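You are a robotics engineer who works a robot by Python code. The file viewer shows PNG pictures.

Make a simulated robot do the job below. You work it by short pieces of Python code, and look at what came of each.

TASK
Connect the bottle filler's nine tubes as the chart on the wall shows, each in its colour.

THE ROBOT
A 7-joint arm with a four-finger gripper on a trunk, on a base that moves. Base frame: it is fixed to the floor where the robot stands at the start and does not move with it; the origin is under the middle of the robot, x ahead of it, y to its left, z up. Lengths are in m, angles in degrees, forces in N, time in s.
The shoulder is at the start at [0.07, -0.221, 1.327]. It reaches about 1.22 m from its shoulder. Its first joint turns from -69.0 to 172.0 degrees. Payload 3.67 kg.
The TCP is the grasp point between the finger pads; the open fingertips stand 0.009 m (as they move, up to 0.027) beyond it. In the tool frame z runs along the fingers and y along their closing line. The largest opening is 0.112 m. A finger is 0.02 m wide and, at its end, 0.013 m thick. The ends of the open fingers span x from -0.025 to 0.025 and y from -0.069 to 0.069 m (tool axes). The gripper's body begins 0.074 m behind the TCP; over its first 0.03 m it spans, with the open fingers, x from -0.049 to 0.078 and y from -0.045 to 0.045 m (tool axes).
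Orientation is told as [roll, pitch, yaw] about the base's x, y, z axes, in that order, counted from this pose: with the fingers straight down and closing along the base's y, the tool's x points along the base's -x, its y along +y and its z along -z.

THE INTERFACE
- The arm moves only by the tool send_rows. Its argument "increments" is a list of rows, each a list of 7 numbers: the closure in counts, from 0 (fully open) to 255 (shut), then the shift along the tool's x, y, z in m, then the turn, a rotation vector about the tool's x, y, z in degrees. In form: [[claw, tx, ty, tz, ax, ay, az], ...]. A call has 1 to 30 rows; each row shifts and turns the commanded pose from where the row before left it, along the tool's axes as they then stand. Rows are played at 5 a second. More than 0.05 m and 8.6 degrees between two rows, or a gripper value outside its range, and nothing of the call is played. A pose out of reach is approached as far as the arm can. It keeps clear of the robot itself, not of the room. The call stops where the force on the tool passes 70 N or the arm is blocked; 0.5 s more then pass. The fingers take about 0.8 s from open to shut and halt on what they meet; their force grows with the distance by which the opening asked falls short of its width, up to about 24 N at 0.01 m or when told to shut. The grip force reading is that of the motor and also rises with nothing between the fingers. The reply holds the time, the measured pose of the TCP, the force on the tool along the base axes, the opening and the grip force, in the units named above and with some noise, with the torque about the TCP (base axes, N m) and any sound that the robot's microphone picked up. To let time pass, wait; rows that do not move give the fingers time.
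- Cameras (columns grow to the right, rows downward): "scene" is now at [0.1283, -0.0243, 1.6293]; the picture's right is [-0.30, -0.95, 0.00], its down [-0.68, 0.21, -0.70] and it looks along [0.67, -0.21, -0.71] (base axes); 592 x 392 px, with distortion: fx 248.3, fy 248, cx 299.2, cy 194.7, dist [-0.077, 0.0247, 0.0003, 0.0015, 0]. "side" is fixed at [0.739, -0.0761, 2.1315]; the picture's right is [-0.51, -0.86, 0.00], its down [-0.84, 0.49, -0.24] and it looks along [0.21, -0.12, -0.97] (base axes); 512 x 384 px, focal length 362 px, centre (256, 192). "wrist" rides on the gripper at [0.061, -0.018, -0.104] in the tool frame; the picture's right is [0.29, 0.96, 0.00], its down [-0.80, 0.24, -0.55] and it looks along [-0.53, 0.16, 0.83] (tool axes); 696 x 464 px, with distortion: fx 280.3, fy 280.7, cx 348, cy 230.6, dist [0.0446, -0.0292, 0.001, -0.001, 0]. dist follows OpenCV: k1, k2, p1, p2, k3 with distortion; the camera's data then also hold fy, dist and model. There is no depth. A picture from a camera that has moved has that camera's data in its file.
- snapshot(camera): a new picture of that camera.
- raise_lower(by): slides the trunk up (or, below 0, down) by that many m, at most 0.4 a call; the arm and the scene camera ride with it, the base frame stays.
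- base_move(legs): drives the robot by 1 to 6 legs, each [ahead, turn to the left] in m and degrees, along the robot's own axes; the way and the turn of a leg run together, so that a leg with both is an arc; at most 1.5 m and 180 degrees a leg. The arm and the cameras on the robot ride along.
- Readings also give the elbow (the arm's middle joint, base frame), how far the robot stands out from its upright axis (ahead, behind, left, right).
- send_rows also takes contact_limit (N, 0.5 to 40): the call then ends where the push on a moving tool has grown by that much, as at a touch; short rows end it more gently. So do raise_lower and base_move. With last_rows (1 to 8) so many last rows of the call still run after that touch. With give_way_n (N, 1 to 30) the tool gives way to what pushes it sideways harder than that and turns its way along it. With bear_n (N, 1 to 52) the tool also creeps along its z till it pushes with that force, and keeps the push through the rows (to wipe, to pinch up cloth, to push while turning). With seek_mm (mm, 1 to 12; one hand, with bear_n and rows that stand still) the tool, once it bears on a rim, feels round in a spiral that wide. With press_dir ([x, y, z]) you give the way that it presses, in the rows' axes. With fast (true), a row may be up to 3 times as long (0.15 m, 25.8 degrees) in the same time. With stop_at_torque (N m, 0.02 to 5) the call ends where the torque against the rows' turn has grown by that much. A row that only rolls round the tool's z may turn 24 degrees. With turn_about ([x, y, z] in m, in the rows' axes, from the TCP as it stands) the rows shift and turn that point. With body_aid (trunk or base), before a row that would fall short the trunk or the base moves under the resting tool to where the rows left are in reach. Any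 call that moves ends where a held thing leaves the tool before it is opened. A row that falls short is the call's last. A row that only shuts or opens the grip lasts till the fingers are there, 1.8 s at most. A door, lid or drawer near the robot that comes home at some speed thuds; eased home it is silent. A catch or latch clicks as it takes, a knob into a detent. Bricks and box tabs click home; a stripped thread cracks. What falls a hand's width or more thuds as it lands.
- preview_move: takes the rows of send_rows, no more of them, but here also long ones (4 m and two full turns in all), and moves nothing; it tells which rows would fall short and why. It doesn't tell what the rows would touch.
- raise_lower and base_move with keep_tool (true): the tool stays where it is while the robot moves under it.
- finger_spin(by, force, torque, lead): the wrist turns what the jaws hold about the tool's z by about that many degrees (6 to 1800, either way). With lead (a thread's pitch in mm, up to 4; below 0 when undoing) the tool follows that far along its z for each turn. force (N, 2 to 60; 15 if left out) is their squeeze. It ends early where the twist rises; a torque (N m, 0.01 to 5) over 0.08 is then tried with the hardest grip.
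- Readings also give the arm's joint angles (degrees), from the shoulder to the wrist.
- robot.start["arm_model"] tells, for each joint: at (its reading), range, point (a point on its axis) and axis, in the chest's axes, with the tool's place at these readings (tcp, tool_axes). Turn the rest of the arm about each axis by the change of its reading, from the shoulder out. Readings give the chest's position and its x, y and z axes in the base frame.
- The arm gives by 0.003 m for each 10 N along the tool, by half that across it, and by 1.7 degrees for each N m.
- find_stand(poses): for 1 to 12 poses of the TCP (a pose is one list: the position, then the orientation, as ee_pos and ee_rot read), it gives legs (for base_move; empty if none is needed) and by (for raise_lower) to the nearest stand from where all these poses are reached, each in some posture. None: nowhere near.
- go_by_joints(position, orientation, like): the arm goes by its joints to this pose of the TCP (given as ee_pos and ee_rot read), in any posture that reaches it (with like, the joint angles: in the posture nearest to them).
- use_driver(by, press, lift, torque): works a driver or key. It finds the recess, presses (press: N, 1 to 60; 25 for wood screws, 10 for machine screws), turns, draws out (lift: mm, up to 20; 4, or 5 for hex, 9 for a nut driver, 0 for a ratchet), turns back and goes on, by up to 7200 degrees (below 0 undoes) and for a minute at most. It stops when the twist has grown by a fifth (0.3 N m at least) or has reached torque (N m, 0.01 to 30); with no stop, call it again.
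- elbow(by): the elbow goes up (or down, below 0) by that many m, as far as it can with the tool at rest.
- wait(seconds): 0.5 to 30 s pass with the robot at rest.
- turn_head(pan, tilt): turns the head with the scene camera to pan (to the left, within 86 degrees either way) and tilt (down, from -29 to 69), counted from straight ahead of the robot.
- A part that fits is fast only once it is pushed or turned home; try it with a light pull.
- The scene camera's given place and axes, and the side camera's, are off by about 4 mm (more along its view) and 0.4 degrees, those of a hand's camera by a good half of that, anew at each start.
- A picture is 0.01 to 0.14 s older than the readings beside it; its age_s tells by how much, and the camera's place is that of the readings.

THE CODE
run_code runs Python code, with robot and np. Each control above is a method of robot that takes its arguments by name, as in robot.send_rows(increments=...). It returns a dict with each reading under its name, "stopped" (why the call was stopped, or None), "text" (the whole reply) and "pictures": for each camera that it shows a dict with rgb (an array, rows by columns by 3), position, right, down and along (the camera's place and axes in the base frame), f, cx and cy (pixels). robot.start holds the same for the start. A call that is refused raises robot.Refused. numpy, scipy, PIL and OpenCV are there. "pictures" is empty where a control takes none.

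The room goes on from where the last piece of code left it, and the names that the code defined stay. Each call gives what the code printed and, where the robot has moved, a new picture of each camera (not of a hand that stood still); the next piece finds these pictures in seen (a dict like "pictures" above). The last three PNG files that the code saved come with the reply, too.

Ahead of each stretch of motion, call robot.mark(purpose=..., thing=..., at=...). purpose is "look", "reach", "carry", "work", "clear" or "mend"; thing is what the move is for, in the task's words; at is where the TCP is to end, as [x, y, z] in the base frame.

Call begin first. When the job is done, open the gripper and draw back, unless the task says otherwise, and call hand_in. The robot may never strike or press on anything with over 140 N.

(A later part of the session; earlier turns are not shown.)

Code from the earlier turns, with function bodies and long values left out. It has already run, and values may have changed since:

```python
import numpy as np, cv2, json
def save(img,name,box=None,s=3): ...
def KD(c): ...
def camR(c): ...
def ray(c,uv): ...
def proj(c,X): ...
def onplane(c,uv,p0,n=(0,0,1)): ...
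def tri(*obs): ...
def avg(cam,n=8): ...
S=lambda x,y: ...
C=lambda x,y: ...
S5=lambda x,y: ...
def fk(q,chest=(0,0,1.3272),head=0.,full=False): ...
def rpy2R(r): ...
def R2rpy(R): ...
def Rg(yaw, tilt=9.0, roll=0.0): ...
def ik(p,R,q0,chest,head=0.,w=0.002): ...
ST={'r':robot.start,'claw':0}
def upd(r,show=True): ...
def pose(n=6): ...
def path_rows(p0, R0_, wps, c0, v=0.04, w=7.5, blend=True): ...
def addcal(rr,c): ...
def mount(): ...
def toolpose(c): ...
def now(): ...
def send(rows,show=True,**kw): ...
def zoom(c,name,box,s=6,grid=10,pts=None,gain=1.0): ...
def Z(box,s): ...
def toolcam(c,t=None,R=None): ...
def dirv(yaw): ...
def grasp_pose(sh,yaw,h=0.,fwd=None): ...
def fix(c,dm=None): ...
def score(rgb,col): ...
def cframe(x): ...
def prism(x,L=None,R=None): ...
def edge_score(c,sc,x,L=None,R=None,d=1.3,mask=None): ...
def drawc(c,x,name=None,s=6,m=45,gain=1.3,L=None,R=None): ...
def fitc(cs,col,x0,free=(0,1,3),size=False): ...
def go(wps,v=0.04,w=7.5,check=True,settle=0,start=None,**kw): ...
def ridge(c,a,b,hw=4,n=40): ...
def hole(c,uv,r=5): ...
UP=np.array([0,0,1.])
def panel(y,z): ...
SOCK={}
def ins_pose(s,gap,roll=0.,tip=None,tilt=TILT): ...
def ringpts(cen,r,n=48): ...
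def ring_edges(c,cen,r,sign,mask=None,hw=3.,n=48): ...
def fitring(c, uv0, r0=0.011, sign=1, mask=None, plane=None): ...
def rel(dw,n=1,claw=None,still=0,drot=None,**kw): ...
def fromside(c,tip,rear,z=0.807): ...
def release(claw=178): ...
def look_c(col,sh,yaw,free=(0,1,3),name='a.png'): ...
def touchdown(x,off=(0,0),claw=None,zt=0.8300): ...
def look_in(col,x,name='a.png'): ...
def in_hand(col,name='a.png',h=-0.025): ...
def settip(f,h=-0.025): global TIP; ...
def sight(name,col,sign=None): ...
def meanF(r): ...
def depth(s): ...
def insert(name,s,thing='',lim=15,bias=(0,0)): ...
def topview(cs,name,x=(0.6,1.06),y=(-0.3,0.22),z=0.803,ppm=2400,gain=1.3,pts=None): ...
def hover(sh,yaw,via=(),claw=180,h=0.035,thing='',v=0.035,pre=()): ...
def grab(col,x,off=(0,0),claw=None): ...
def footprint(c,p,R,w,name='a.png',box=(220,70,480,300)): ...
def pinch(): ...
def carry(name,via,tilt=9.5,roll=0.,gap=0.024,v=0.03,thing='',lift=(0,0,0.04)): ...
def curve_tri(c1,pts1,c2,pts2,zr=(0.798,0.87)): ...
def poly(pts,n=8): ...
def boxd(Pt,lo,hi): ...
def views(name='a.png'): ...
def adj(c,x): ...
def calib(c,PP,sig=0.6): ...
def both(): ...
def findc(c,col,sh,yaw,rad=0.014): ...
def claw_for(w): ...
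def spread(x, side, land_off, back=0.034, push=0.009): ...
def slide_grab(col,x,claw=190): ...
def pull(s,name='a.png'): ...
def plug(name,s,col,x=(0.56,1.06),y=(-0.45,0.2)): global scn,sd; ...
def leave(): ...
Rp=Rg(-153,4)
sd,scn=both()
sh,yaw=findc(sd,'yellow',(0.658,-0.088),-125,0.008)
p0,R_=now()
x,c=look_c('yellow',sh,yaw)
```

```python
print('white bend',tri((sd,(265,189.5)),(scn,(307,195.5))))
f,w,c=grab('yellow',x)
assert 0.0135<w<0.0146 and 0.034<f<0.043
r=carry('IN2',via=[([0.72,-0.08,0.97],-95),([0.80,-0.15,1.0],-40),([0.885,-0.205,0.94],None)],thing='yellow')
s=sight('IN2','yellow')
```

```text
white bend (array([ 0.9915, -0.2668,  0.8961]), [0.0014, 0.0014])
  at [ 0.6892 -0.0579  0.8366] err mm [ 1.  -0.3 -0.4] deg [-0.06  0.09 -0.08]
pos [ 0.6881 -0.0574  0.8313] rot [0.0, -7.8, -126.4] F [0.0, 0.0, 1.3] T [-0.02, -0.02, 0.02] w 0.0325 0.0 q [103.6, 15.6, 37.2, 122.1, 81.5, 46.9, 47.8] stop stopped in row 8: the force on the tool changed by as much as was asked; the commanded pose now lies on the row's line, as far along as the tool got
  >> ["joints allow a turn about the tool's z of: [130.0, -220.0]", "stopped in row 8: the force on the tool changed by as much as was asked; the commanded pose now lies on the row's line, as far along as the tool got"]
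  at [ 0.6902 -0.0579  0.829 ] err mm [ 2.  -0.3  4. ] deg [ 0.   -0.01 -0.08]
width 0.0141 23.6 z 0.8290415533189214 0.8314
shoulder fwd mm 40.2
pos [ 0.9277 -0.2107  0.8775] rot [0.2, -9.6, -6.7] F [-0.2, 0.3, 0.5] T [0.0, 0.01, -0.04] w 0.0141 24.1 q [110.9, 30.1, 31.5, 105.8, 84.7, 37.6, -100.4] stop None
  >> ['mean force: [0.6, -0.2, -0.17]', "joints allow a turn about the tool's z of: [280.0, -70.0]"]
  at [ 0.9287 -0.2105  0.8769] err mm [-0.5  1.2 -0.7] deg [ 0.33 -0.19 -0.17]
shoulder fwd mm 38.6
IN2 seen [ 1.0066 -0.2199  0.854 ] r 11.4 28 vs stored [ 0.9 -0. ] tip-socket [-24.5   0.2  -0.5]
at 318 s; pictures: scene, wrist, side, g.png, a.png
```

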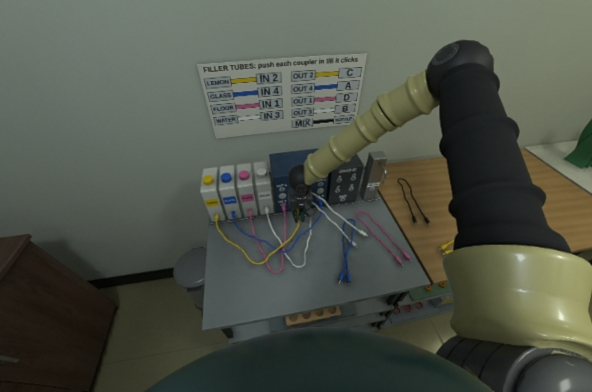

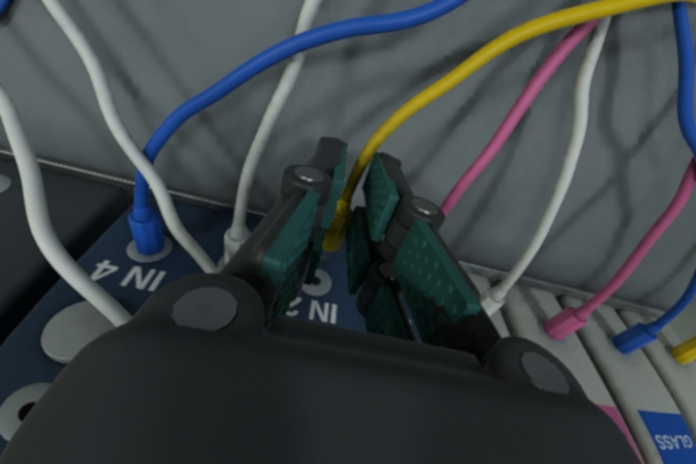

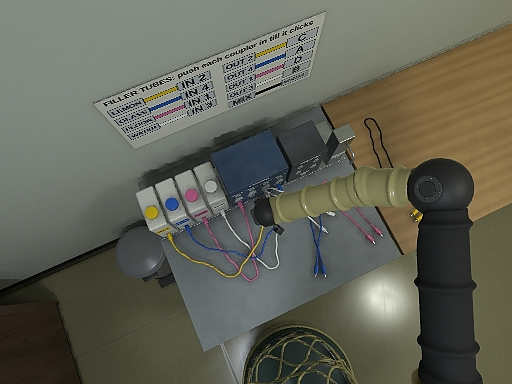

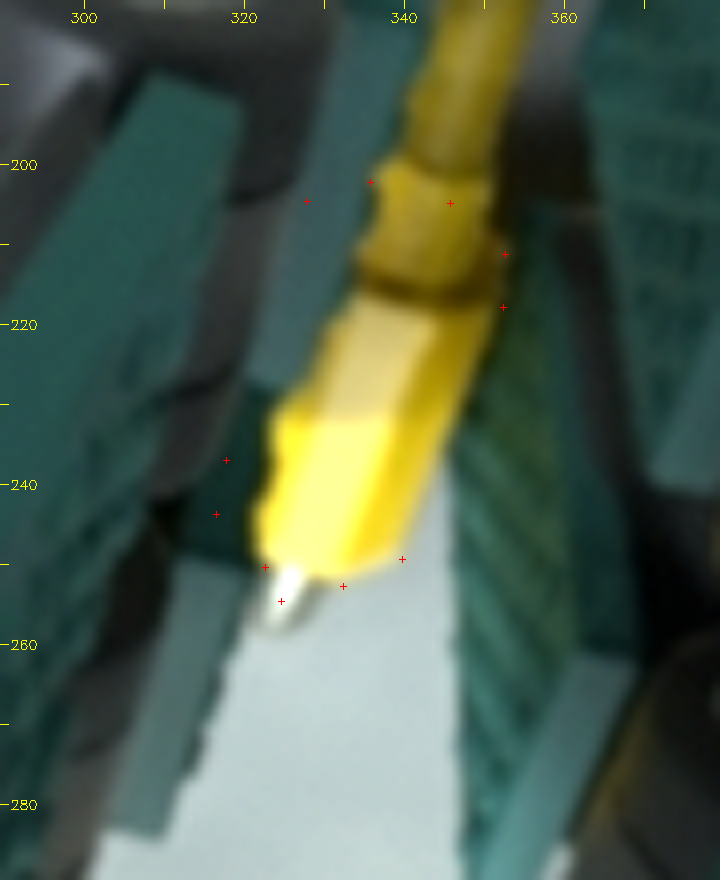

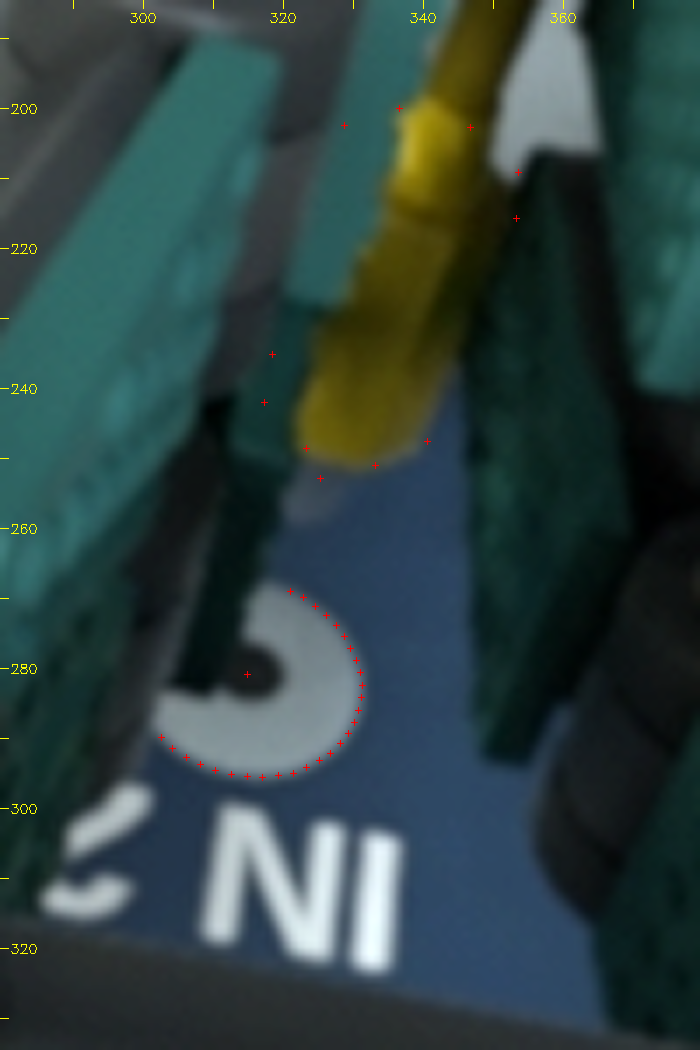

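```python
ok=plug('IN2',s,'yellow',x=(0.56,1.06),y=(-0.65,-0.05));print(ok)
```

```text
pos [ 0.9678 -0.216   0.8784] rot [0.3, -9.0, -6.5] F [-14.4, 2.1, 1.9] T [0.05, 0.28, 0.02] w 0.0141 24.4 q [108.9, 29.7, 33.5, 99.5, 91.6, 38.7, -109.1] stop None
  >> ["joints allow a turn about the tool's z of: [280.0, -60.0]", 'heard: snap']
depth [14.8  0.1 -1.2]
pull [ 6.2639  2.1542 -0.35  ] depth [14.7 -0.7 -1.1] []
True
at 322 s; pictures: scene, wrist, side, a.png, b.png
```

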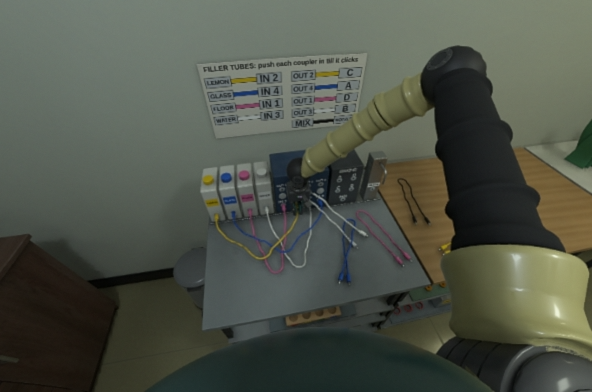

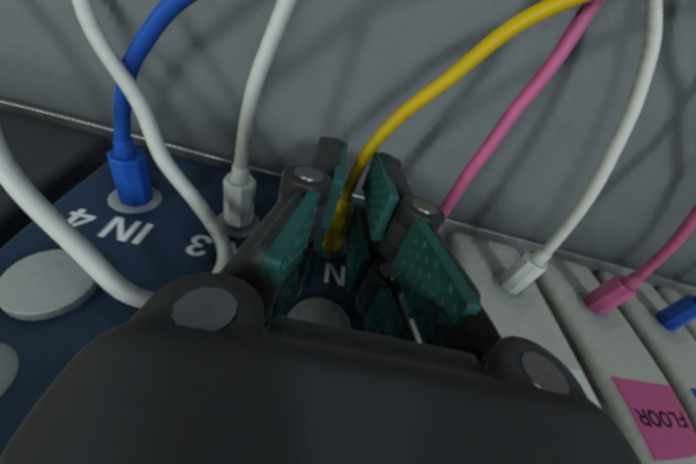

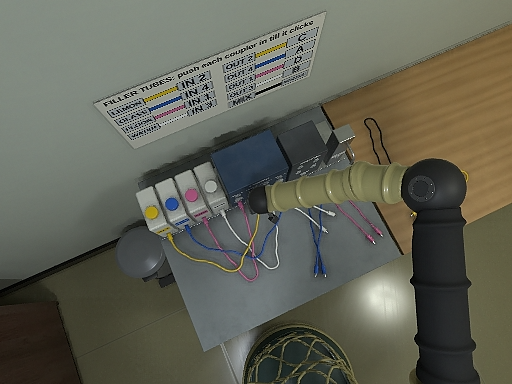

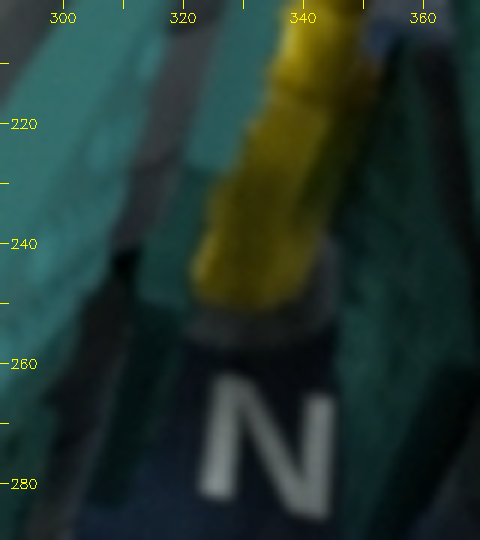

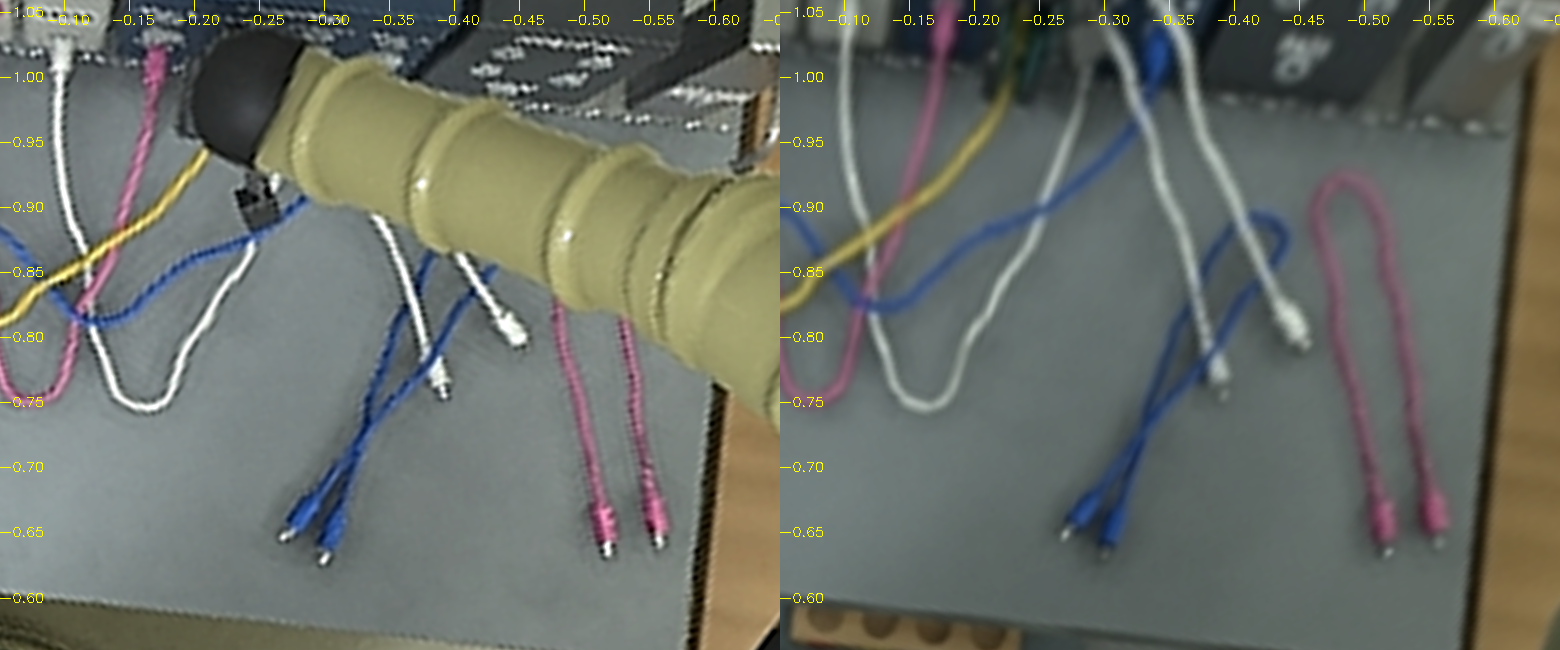

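```python
sh,yaw=findc(sd,'pink',(0.652,-0.557),-173,0.008);print(sh,yaw)
r=hover(sh,yaw,pre=leave(),via=[([0.84,-0.30,0.99],-50),([0.72,-0.52,0.93],-150)],claw=186,thing='pink')
x,c=look_c('pink',sh,yaw)
```

```text
[ 0.65  -0.555  0.809] -165
pos [ 0.6875 -0.5465  0.8677] rot [-0.1, -8.2, -165.0] F [-0.5, 0.1, 0.4] T [-0.02, 0.0, -0.02] w 0.0316 0.1 q [135.5, 66.2, 0.7, 115.4, 90.8, 49.2, 18.9] stop None
  >> ['mean force: [0.03, 0.67, -0.28]', "joints allow a turn about the tool's z of: [150.0, -190.0]"]
  at [ 0.6872 -0.5467  0.8669] err mm [-0.5 -1.8  1.7] deg [-0.07  0.23 -0.07]
fit [   0.6513   -0.5538    0.8062 -170.145     0.        0.    ] 0.567 free [   0.651    -0.5542    0.8056 -169.3642    0.       18.1617] 0.562
at 329 s; pictures: scene, wrist, side, a.png
```

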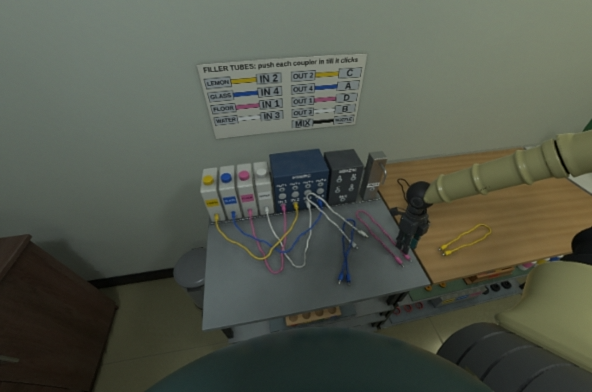

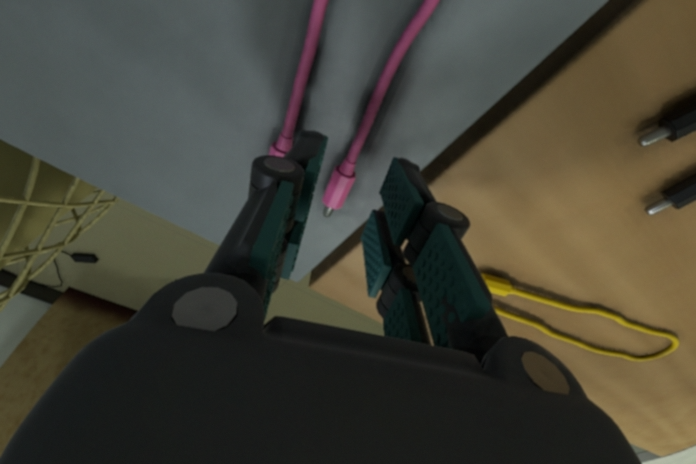

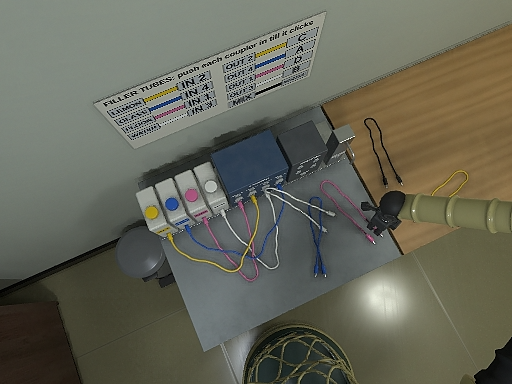

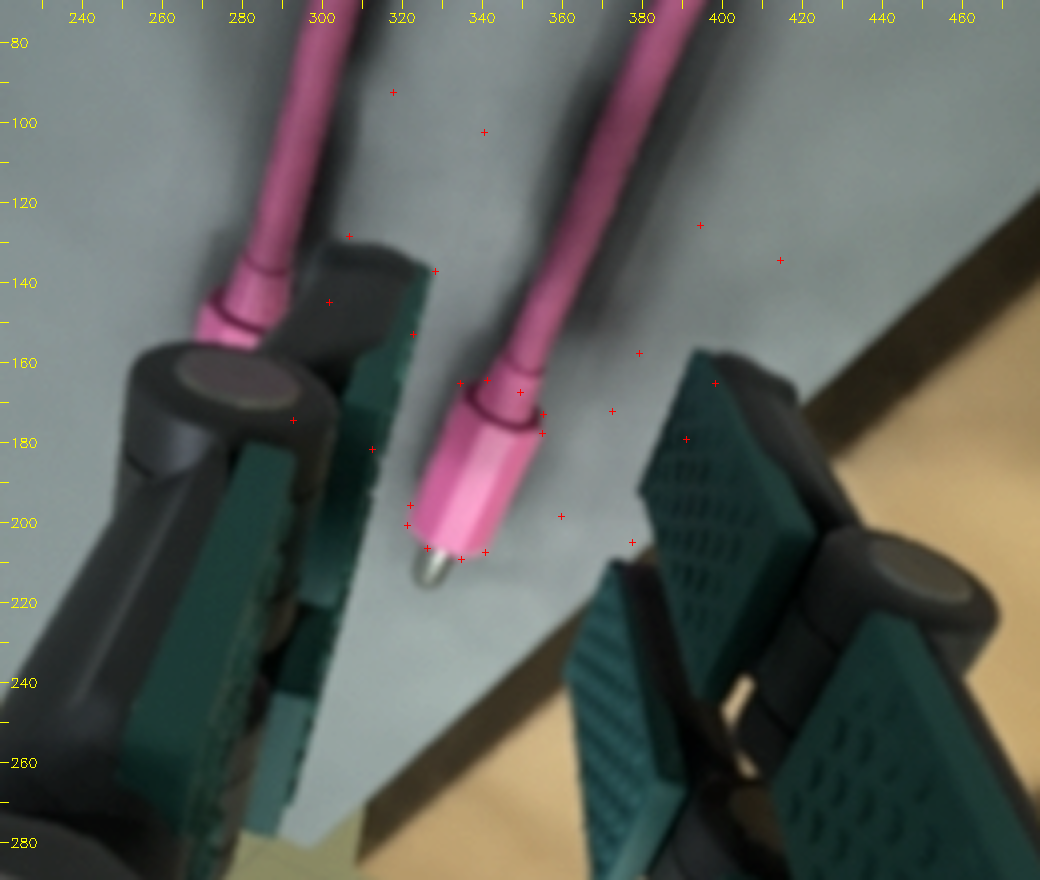

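```python
f,w,c=grab('pink',x,(0,0.0015),claw=190)
assert 0.0135<w<0.0146 and 0.034<f<0.043
robot.mark(purpose='carry',thing='pink tube coupler to OUT1',at=[float(a) for a in ins_pose(SOCK['OUT1'],-0.013,tilt=9.5)[0]])
p0,R_=now()
r=go([(p0+UP*0.05,R_,255),(np.array([0.73,-0.55,1.04]),Rg(-135,8),255),(np.array([0.78,-0.53,1.20]),Rg(-75,8),255),(np.array([0.80,-0.49,1.335]),Rg(-28,8),255)],v=0.028,settle=2)
sd,scn=both();views()
```

```text
at [ 0.688  -0.5489  0.8367] err mm [-2.  -0.3 -0.3] deg [-0.07  0.22  0.21]
pos [ 0.6897 -0.5478  0.8304] rot [0.0, -7.9, -170.0] F [0.0, -1.4, 2.4] T [0.01, -0.05, -0.04] w 0.0283 0.2 q [127.7, 65.5, 4.6, 112.8, 90.1, 45.4, 24.1] stop stopped in row 8: the force on the tool changed by as much as was asked; the commanded pose now lies on the row's line, as far along as the tool got
  >> ["joints allow a turn about the tool's z of: [200.0, -190.0]", "stopped in row 8: the force on the tool changed by as much as was asked; the commanded pose now lies on the row's line, as far along as the tool got"]
  at [ 0.6887 -0.5479  0.8285] err mm [-1.3  0.7  3.5] deg [-0.01 -0.07  0.2 ]
width 0.014 23.6 z 0.8284683813480325 0.8313
shoulder fwd mm 38.6
pos [ 0.8028 -0.4886  1.3343] rot [-0.2, -8.0, -27.9] F [-0.4, -0.1, -1.6] T [0.0, 0.0, -0.01] w 0.014 24.3 q [160.4, 71.2, 35.7, 113.8, 105.1, 92.3, -118.9] stop None
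  >> ['mean force: [-0.12, -0.1, -0.03]', "joints allow a turn about the tool's z of: [290.0, -50.0]"]
  at [ 0.8018 -0.4884  1.334 ] err mm [ 1.8  1.6 -1. ] deg [-0.07 -0.01  0.04]
at 340 s; pictures: scene, wrist, side, g.png, a.png
```

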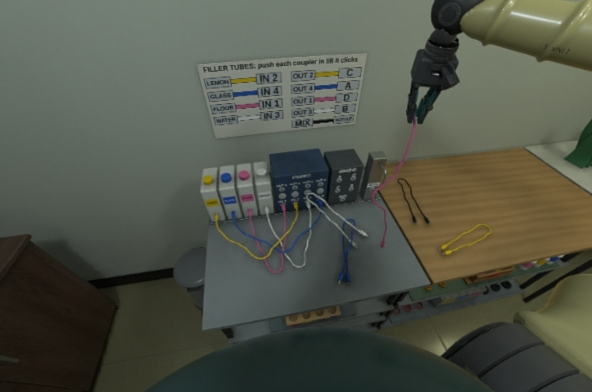

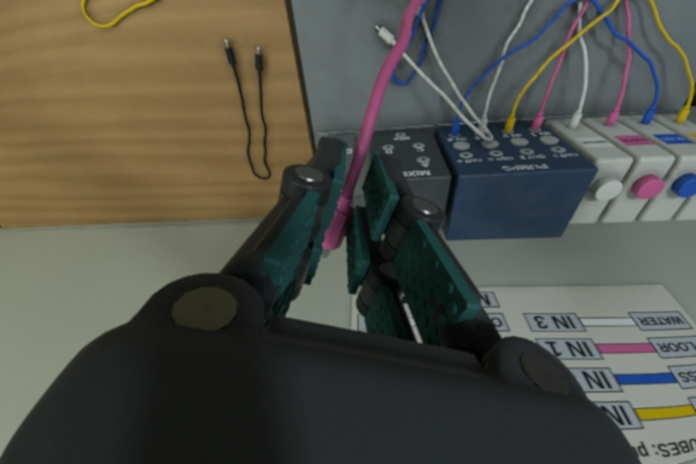

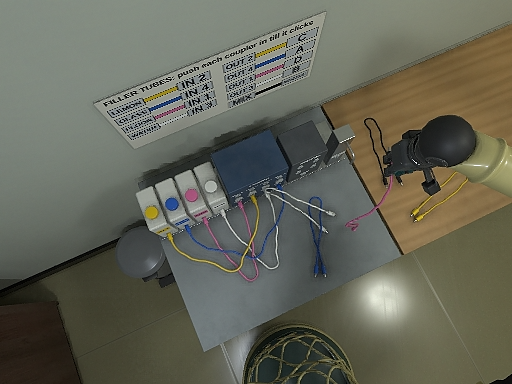

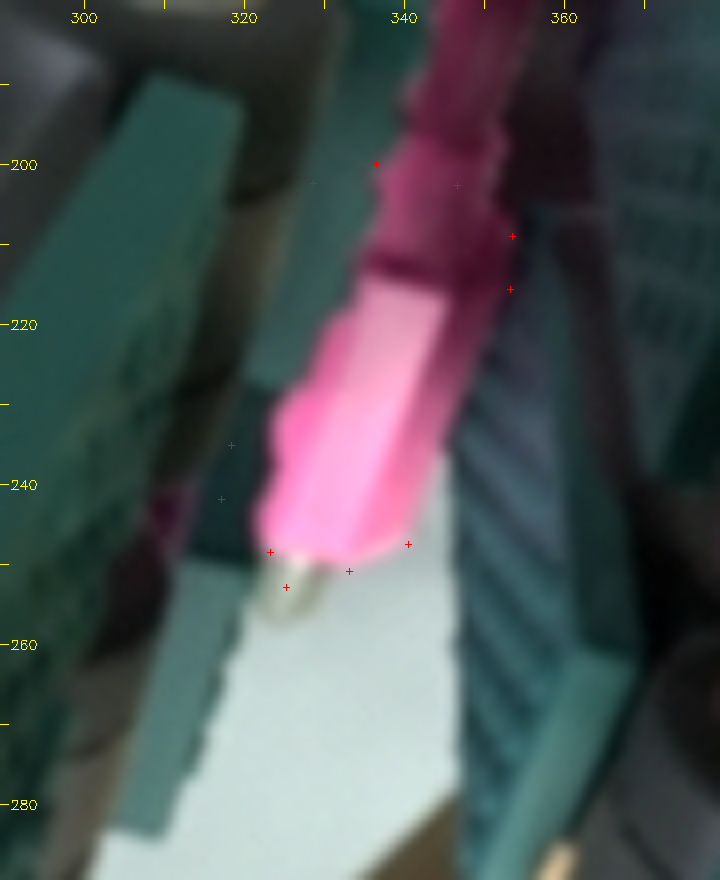

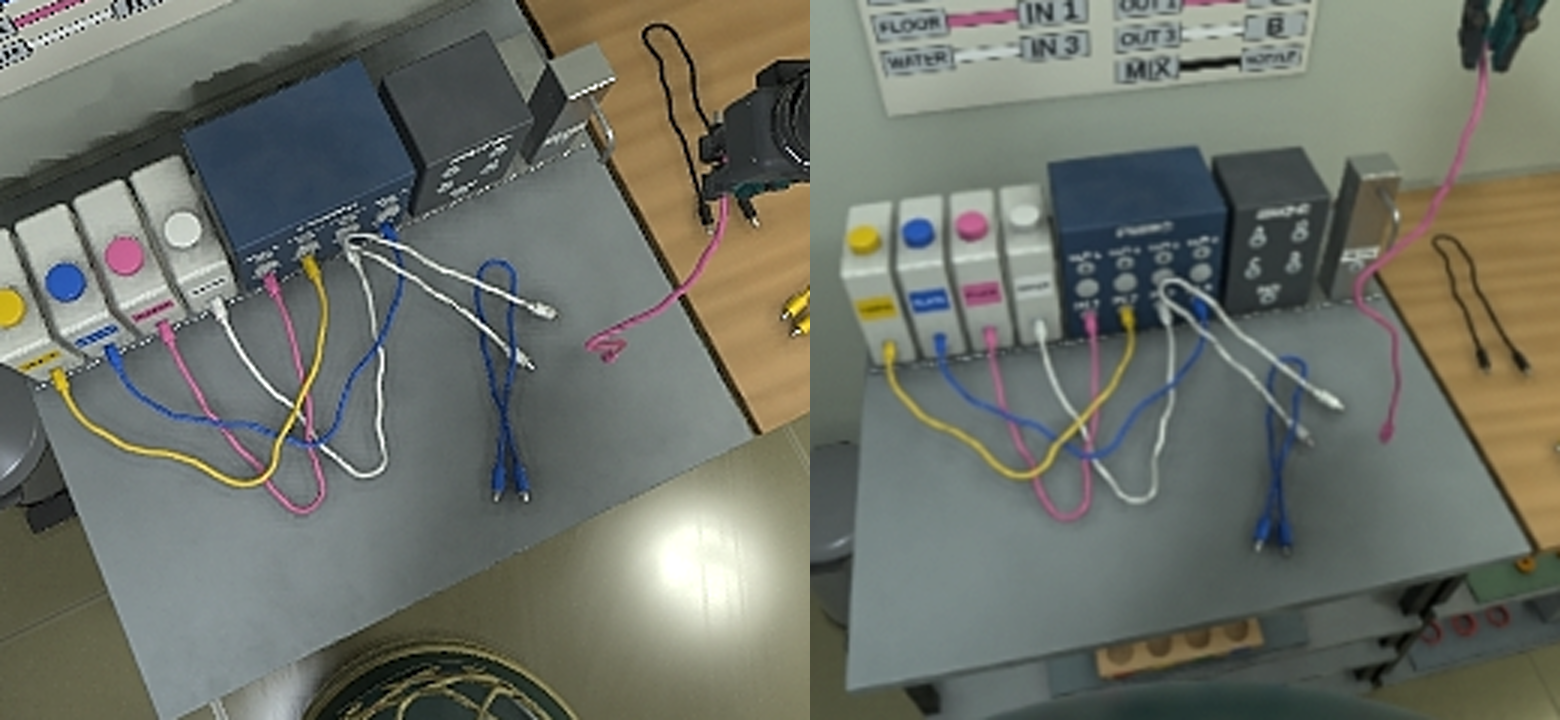

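```python
print(tri((sd,(353,229)),(scn,(382,244))))
r=carry('OUT1',via=[([0.785,-0.47,1.295],-25),([0.785,-0.36,1.245],-22),([0.795,-0.20,1.15],-15),([0.865,-0.135,1.04],None)],thing='pink',lift=(-0.008,0.0,-0.02),v=0.025)
s=sight('OUT1','pink')
sd,scn=both();topview([sd,scn],'b.png',x=(0.54,1.06),y=(-0.65,-0.05),ppm=1300)
```

```text
(array([ 0.7167, -0.4666,  0.8477]), [0.0001, 0.0001])
pos [ 0.9365 -0.1597  0.9686] rot [0.3, -9.2, -6.8] F [0.2, -0.6, 0.8] T [-0.02, -0.02, -0.02] w 0.014 23.7 q [111.3, 33.8, 44.6, 107.7, 88.1, 51.1, -102.8] stop None
  >> ['mean force: [0.07, 0.22, -0.11]', "joints allow a turn about the tool's z of: [270.0, -70.0]"]
  at [ 0.9365 -0.16    0.9673] err mm [-0.2  0.3  0. ] deg [ 0.37  0.18 -0.2 ]
shoulder fwd mm 36.8
OUT1 seen [ 1.0124 -0.1692  0.9448] r 11.46 28 vs stored [0.1 1.1] tip-socket [-24.3   0.2  -1.3]
at 346 s; pictures: scene, wrist, side, a.png, b.png
```

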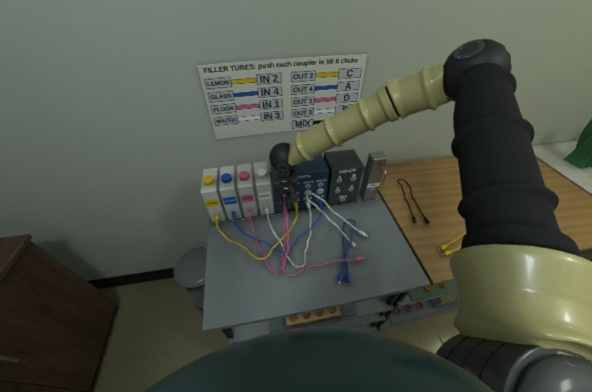

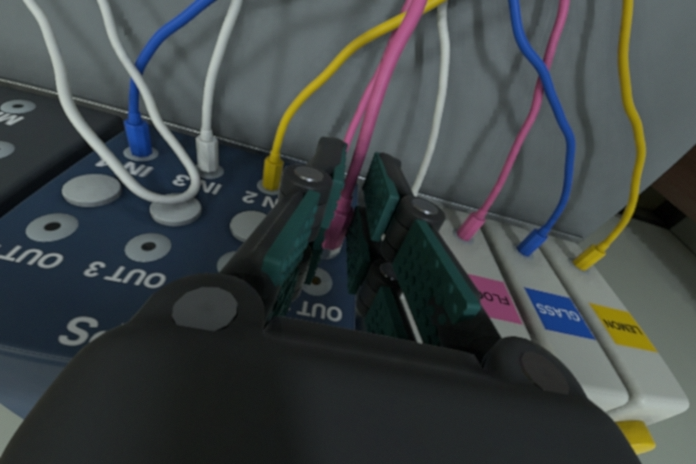

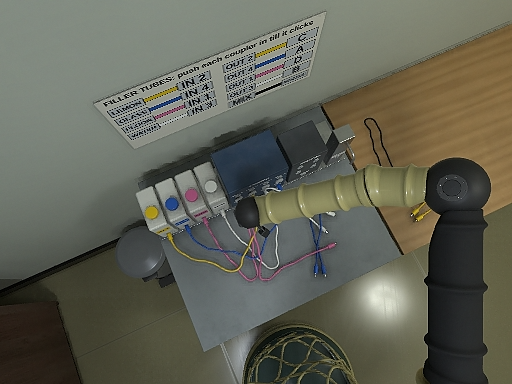

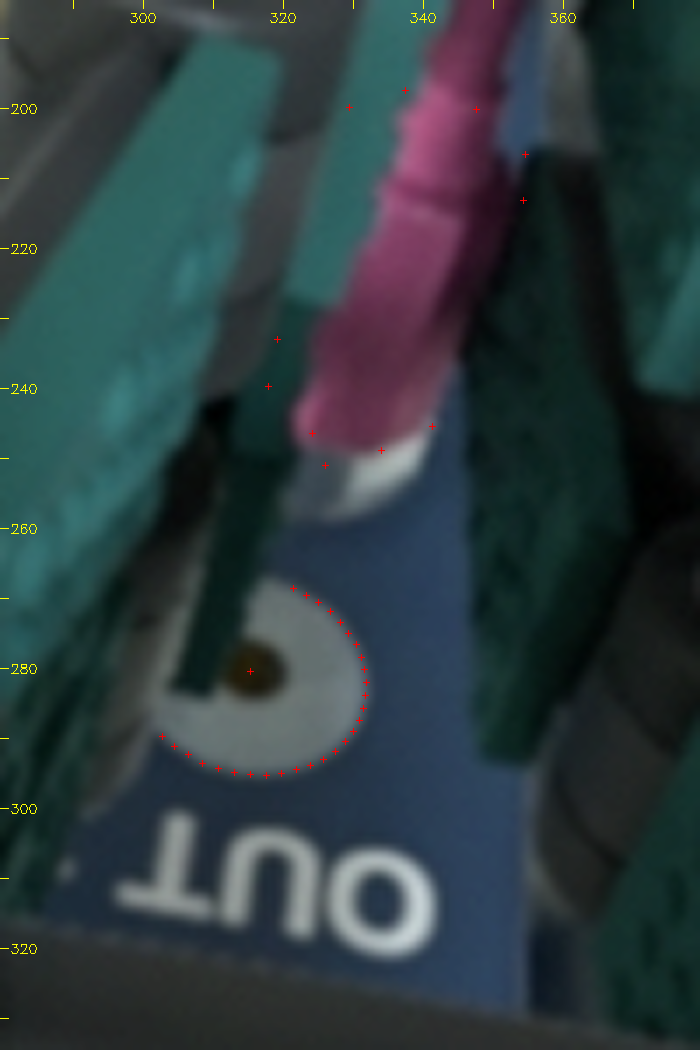

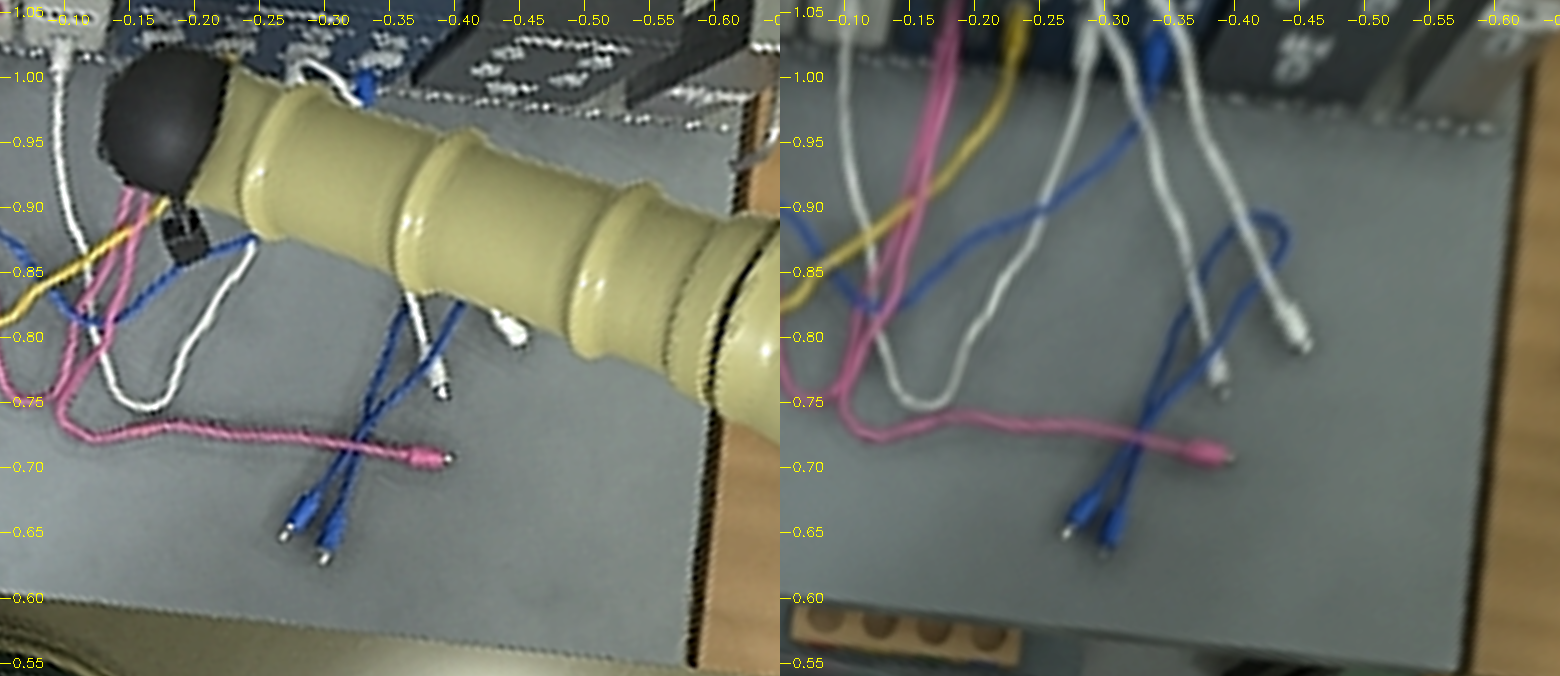

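```python
ok=plug('OUT1',s,'pink',x=(0.54,1.10),y=(-0.85,-0.25));print(ok)
```

```text
pos [ 0.9752 -0.1646  0.9703] rot [0.3, -8.5, -6.7] F [-9.9, 2.5, -4.3] T [0.07, 0.41, 0.01] w 0.014 23.8 q [109.8, 32.7, 45.9, 101.6, 92.6, 51.8, -109.3] stop None
  >> ["joints allow a turn about the tool's z of: [280.0, -60.0]", 'heard: snap']
depth [15.7  0.2 -1.2]
pull [ 3.7281  3.1896 -5.34  ] depth [14.2 -0.  -0.8] []
True
at 351 s; pictures: scene, wrist, side, a.png, b.png
```

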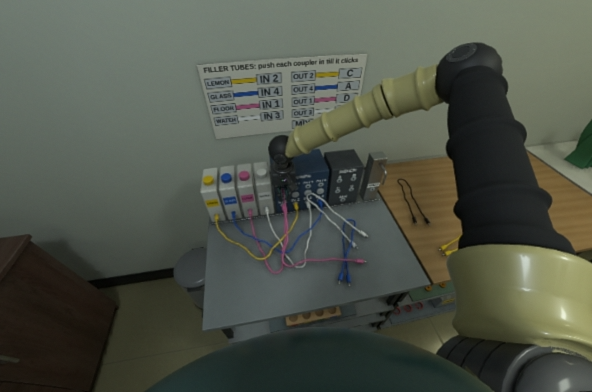

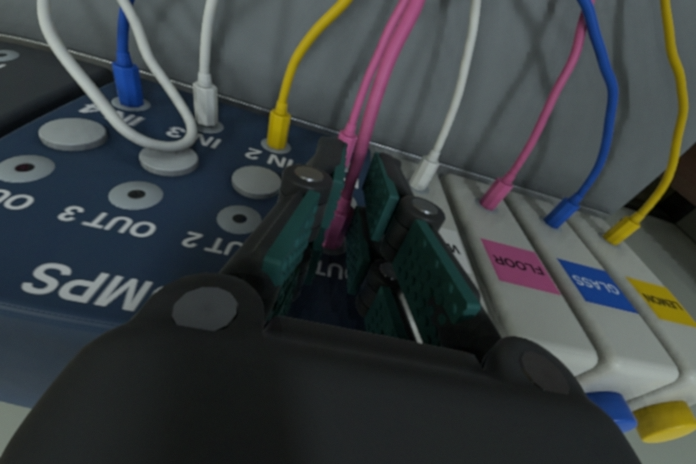

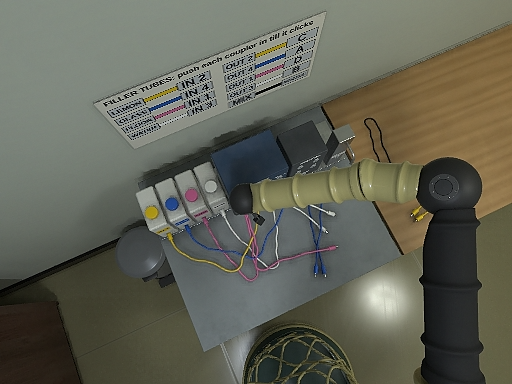

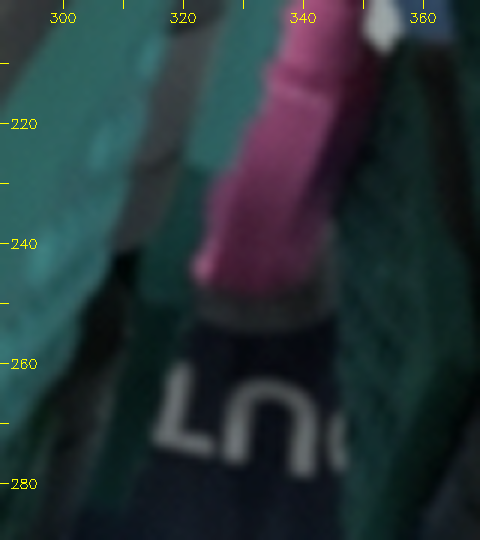

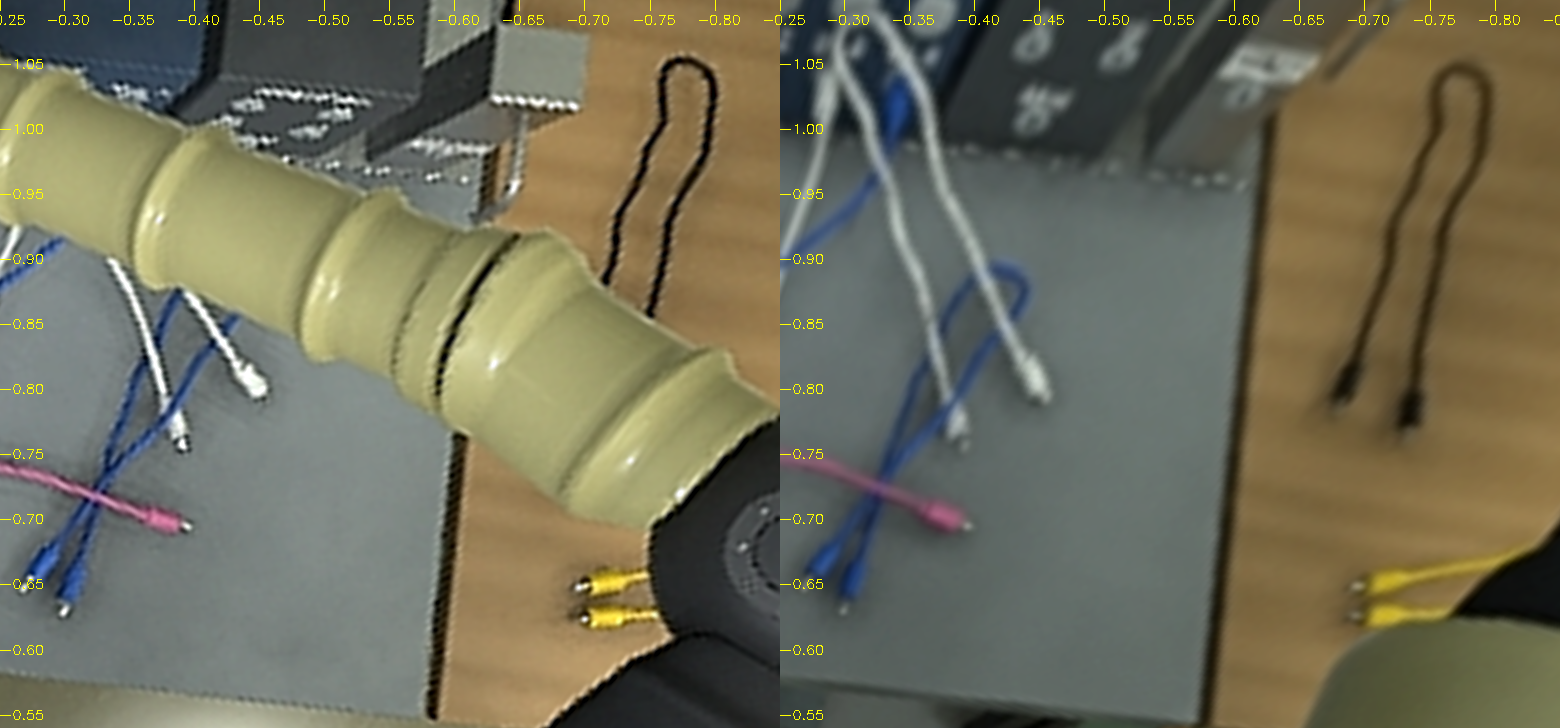

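```python
sh,yaw=np.array([0.774,-0.737,0.809]),-184
r=hover(sh,yaw,pre=leave(),via=[([0.80,-0.38,1.04],-60),([0.77,-0.60,0.98],-140),([0.80,-0.72,0.91],-178)],claw=182,thing='black')
x,c=look_c('black',sh,yaw)
```

```text
pos [ 0.8093 -0.7394  0.8735] rot [0.4, -7.6, 175.9] F [-0.1, -0.1, -0.7] T [0.0, 0.02, 0.0] w 0.0316 0.1 q [118.9, 70.6, 23.5, 84.5, 105.5, 60.5, 7.2] stop None
  >> ['mean force: [-0.01, 0.31, -0.12]', "joints allow a turn about the tool's z of: [190.0, -170.0]"]
  at [ 0.8095 -0.7404  0.8729] err mm [-3.4 -0.7  7.7] deg [-0.58 -0.3  -0.17]
fit [   0.7719   -0.7345    0.8062 -188.4046    0.        0.    ] 0.517 free [   0.7711   -0.7345    0.805  -188.9025    0.        6.1888] 0.538
at 359 s; pictures: scene, wrist, side, a.png
```

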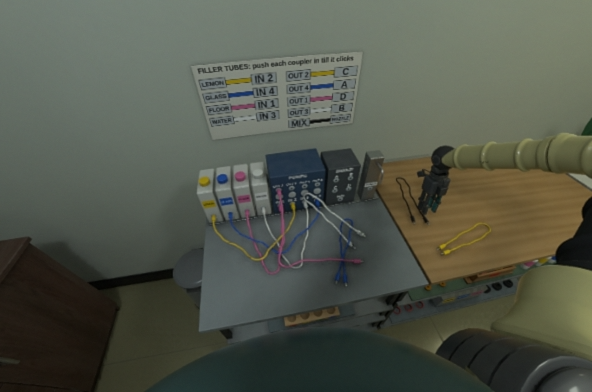

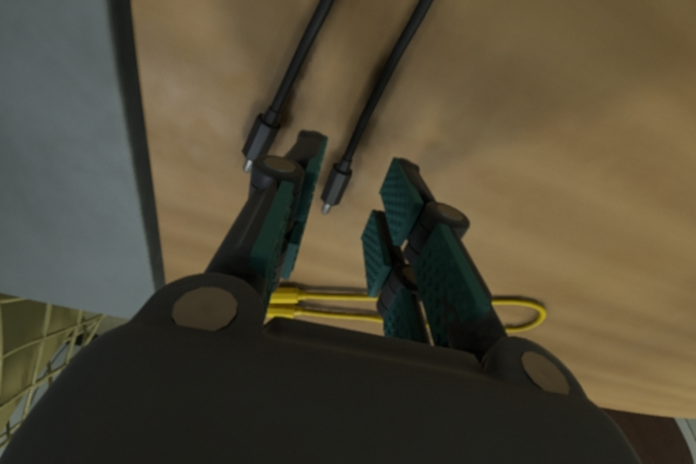

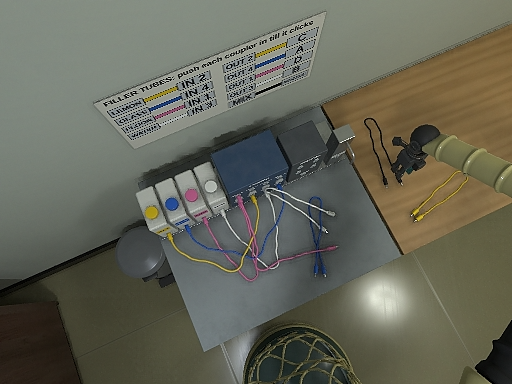

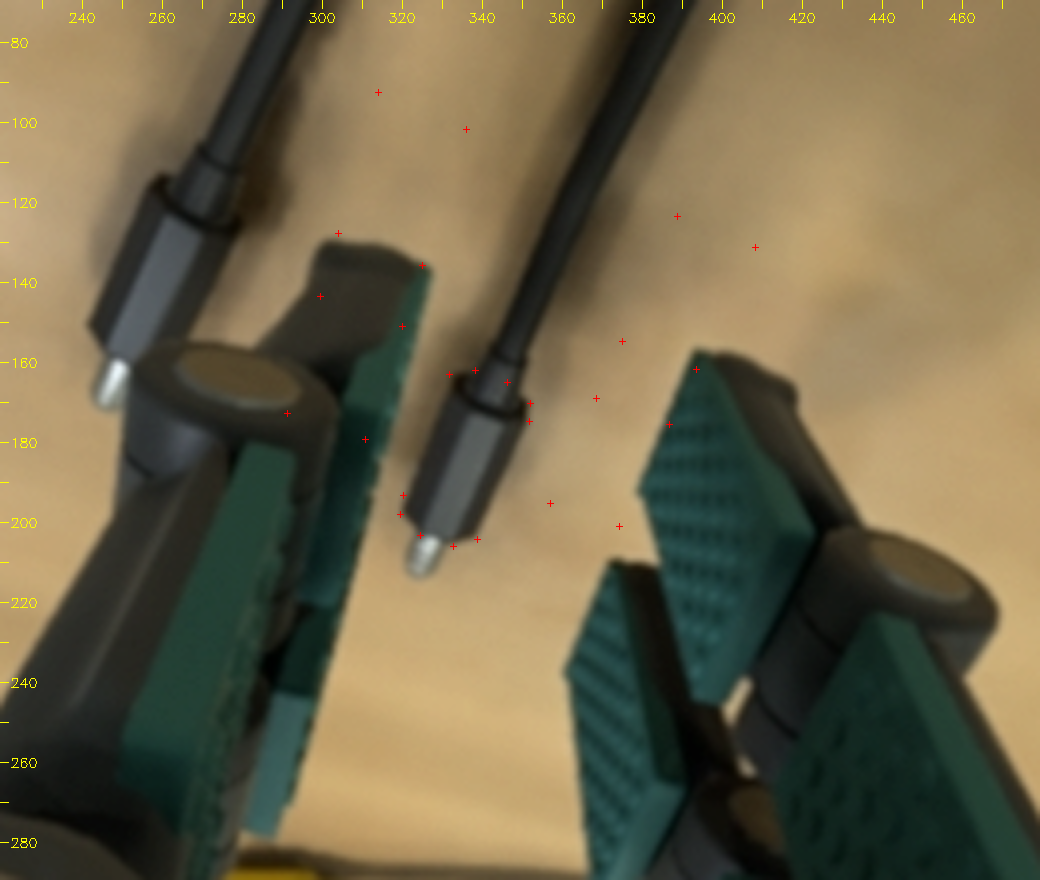

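```python
print(ST['r']['text'])
r2=robot.snapshot(camera='scene');print(r2['text'])
```

```text
clock: 359.1
ee_pos: [0.8093, -0.7394, 0.8735]
ee_rot: [0.4, -7.6, 175.9]
contact_force: [-0.1, -0.1, -0.7]
mean force: [-0.01, 0.31, -0.12]
ft_torque: [0.0, 0.02, 0.0]
width: 0.0316
finger_force: 0.1
joint angles: [118.9, 70.6, 23.5, 84.5, 105.5, 60.5, 7.2]
elbow: [0.4495, -0.7079, 1.385]
joints allow a turn about the tool's z of: [190.0, -170.0]
trunk travel left (down, up): [-0.774, 0.066]
robot x, y, heading: [0.2012, 0.0014, -0.2]
stands out: [0.714, 0.28, 0.3, 0.824]
chest position: [0.2016, -0.0203, 1.3255]
chest axes: [[1.0, -0.0027, -0.0003], [0.0027, 0.9999, 0.015], [0.0003, -0.015, 0.9999]]
head pan, tilt: [-17.3, 45.5]
taken
at 359 s; pictures: none, as the robot has not moved
```

```python
def lean():
    t=[l for l in ST['r']['text'].split('\n') if l.startswith('chest')];print(t)
def grab2(col,x,off=(0,0),claw=None,zt=0.830):
    claw=ST['claw'] if claw is None else claw
    p,R=grasp_pose(x,x[3]);d=dirv(x[3]);l=np.array([-d[1],d[0],0]);p=p+d*off[0]+l*off[1];p[2]=zt
    go([(p+UP*0.011,R,claw)],v=0.012,show=False,settle=2);lean()
    p0=now()[0];q=p.copy();q[2]=min(p0[2]-0.002,zt+0.006)
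    r=go([(q,R,claw),(p-UP*0.006,R,claw)],v=0.0025,contact_limit=5);lean()
    p0,R_=now();assert p0[2]<zt+0.003,'high'
    t=R_.T@(UP*0.0003)
    r=send([[255]+[float(a) for a in t]+[0,0,0],[255,0,0,0,0,0,0]],show=False);print('width',r['width'],r['finger_force'],'z',p0[2],r['ee_pos'][2],meanF(r))
    f,c=in_hand(col,'g.png');settip(f)
    return f,r['width'],c
f,w,c=grab2('black',x)
```

```text
at [ 0.8107 -0.7417  0.8392] err mm [ 0.2 -1.5 -1.8] deg [ 0.19 -0.03  0.13]
['chest position: [0.2013, -0.0079, 1.3243]', 'chest axes: [[1.0, -0.0027, -0.0004], [0.0027, 1.0, 0.0061], [0.0004, -0.0061, 1.0]]']
pos [ 0.8093 -0.7393  0.8313] rot [0.1, -8.1, 171.5] F [-0.9, 0.1, -0.3] T [-0.01, 0.0, -0.02] w 0.0316 0.1 q [110.4, 67.9, 25.5, 79.5, 111.2, 55.8, 7.2] stop stopped in row 8: the force on the tool changed by as much as was asked; the commanded pose now lies on the row's line, as far along as the tool got
  >> ["joints allow a turn about the tool's z of: [190.0, -180.0]", "stopped in row 8: the force on the tool changed by as much as was asked; the commanded pose now lies on the row's line, as far along as the tool got"]
  at [ 0.8098 -0.7397  0.8312] err mm [-0.6  0.5  7.2] deg [-0.16  0.1  -0.18]
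['chest position: [0.2004, -0.0059, 1.3234]', 'chest axes: [[1.0, -0.0026, -0.0001], [0.0026, 1.0, 0.0042], [0.0001, -0.0042, 1.0]]']
width 0.0141 23.8 z 0.8312078056076155 0.8314 [0.6 0.7 1.3]
shoulder fwd mm 38.6
at 364 s; pictures: scene, wrist, side, g.png
```

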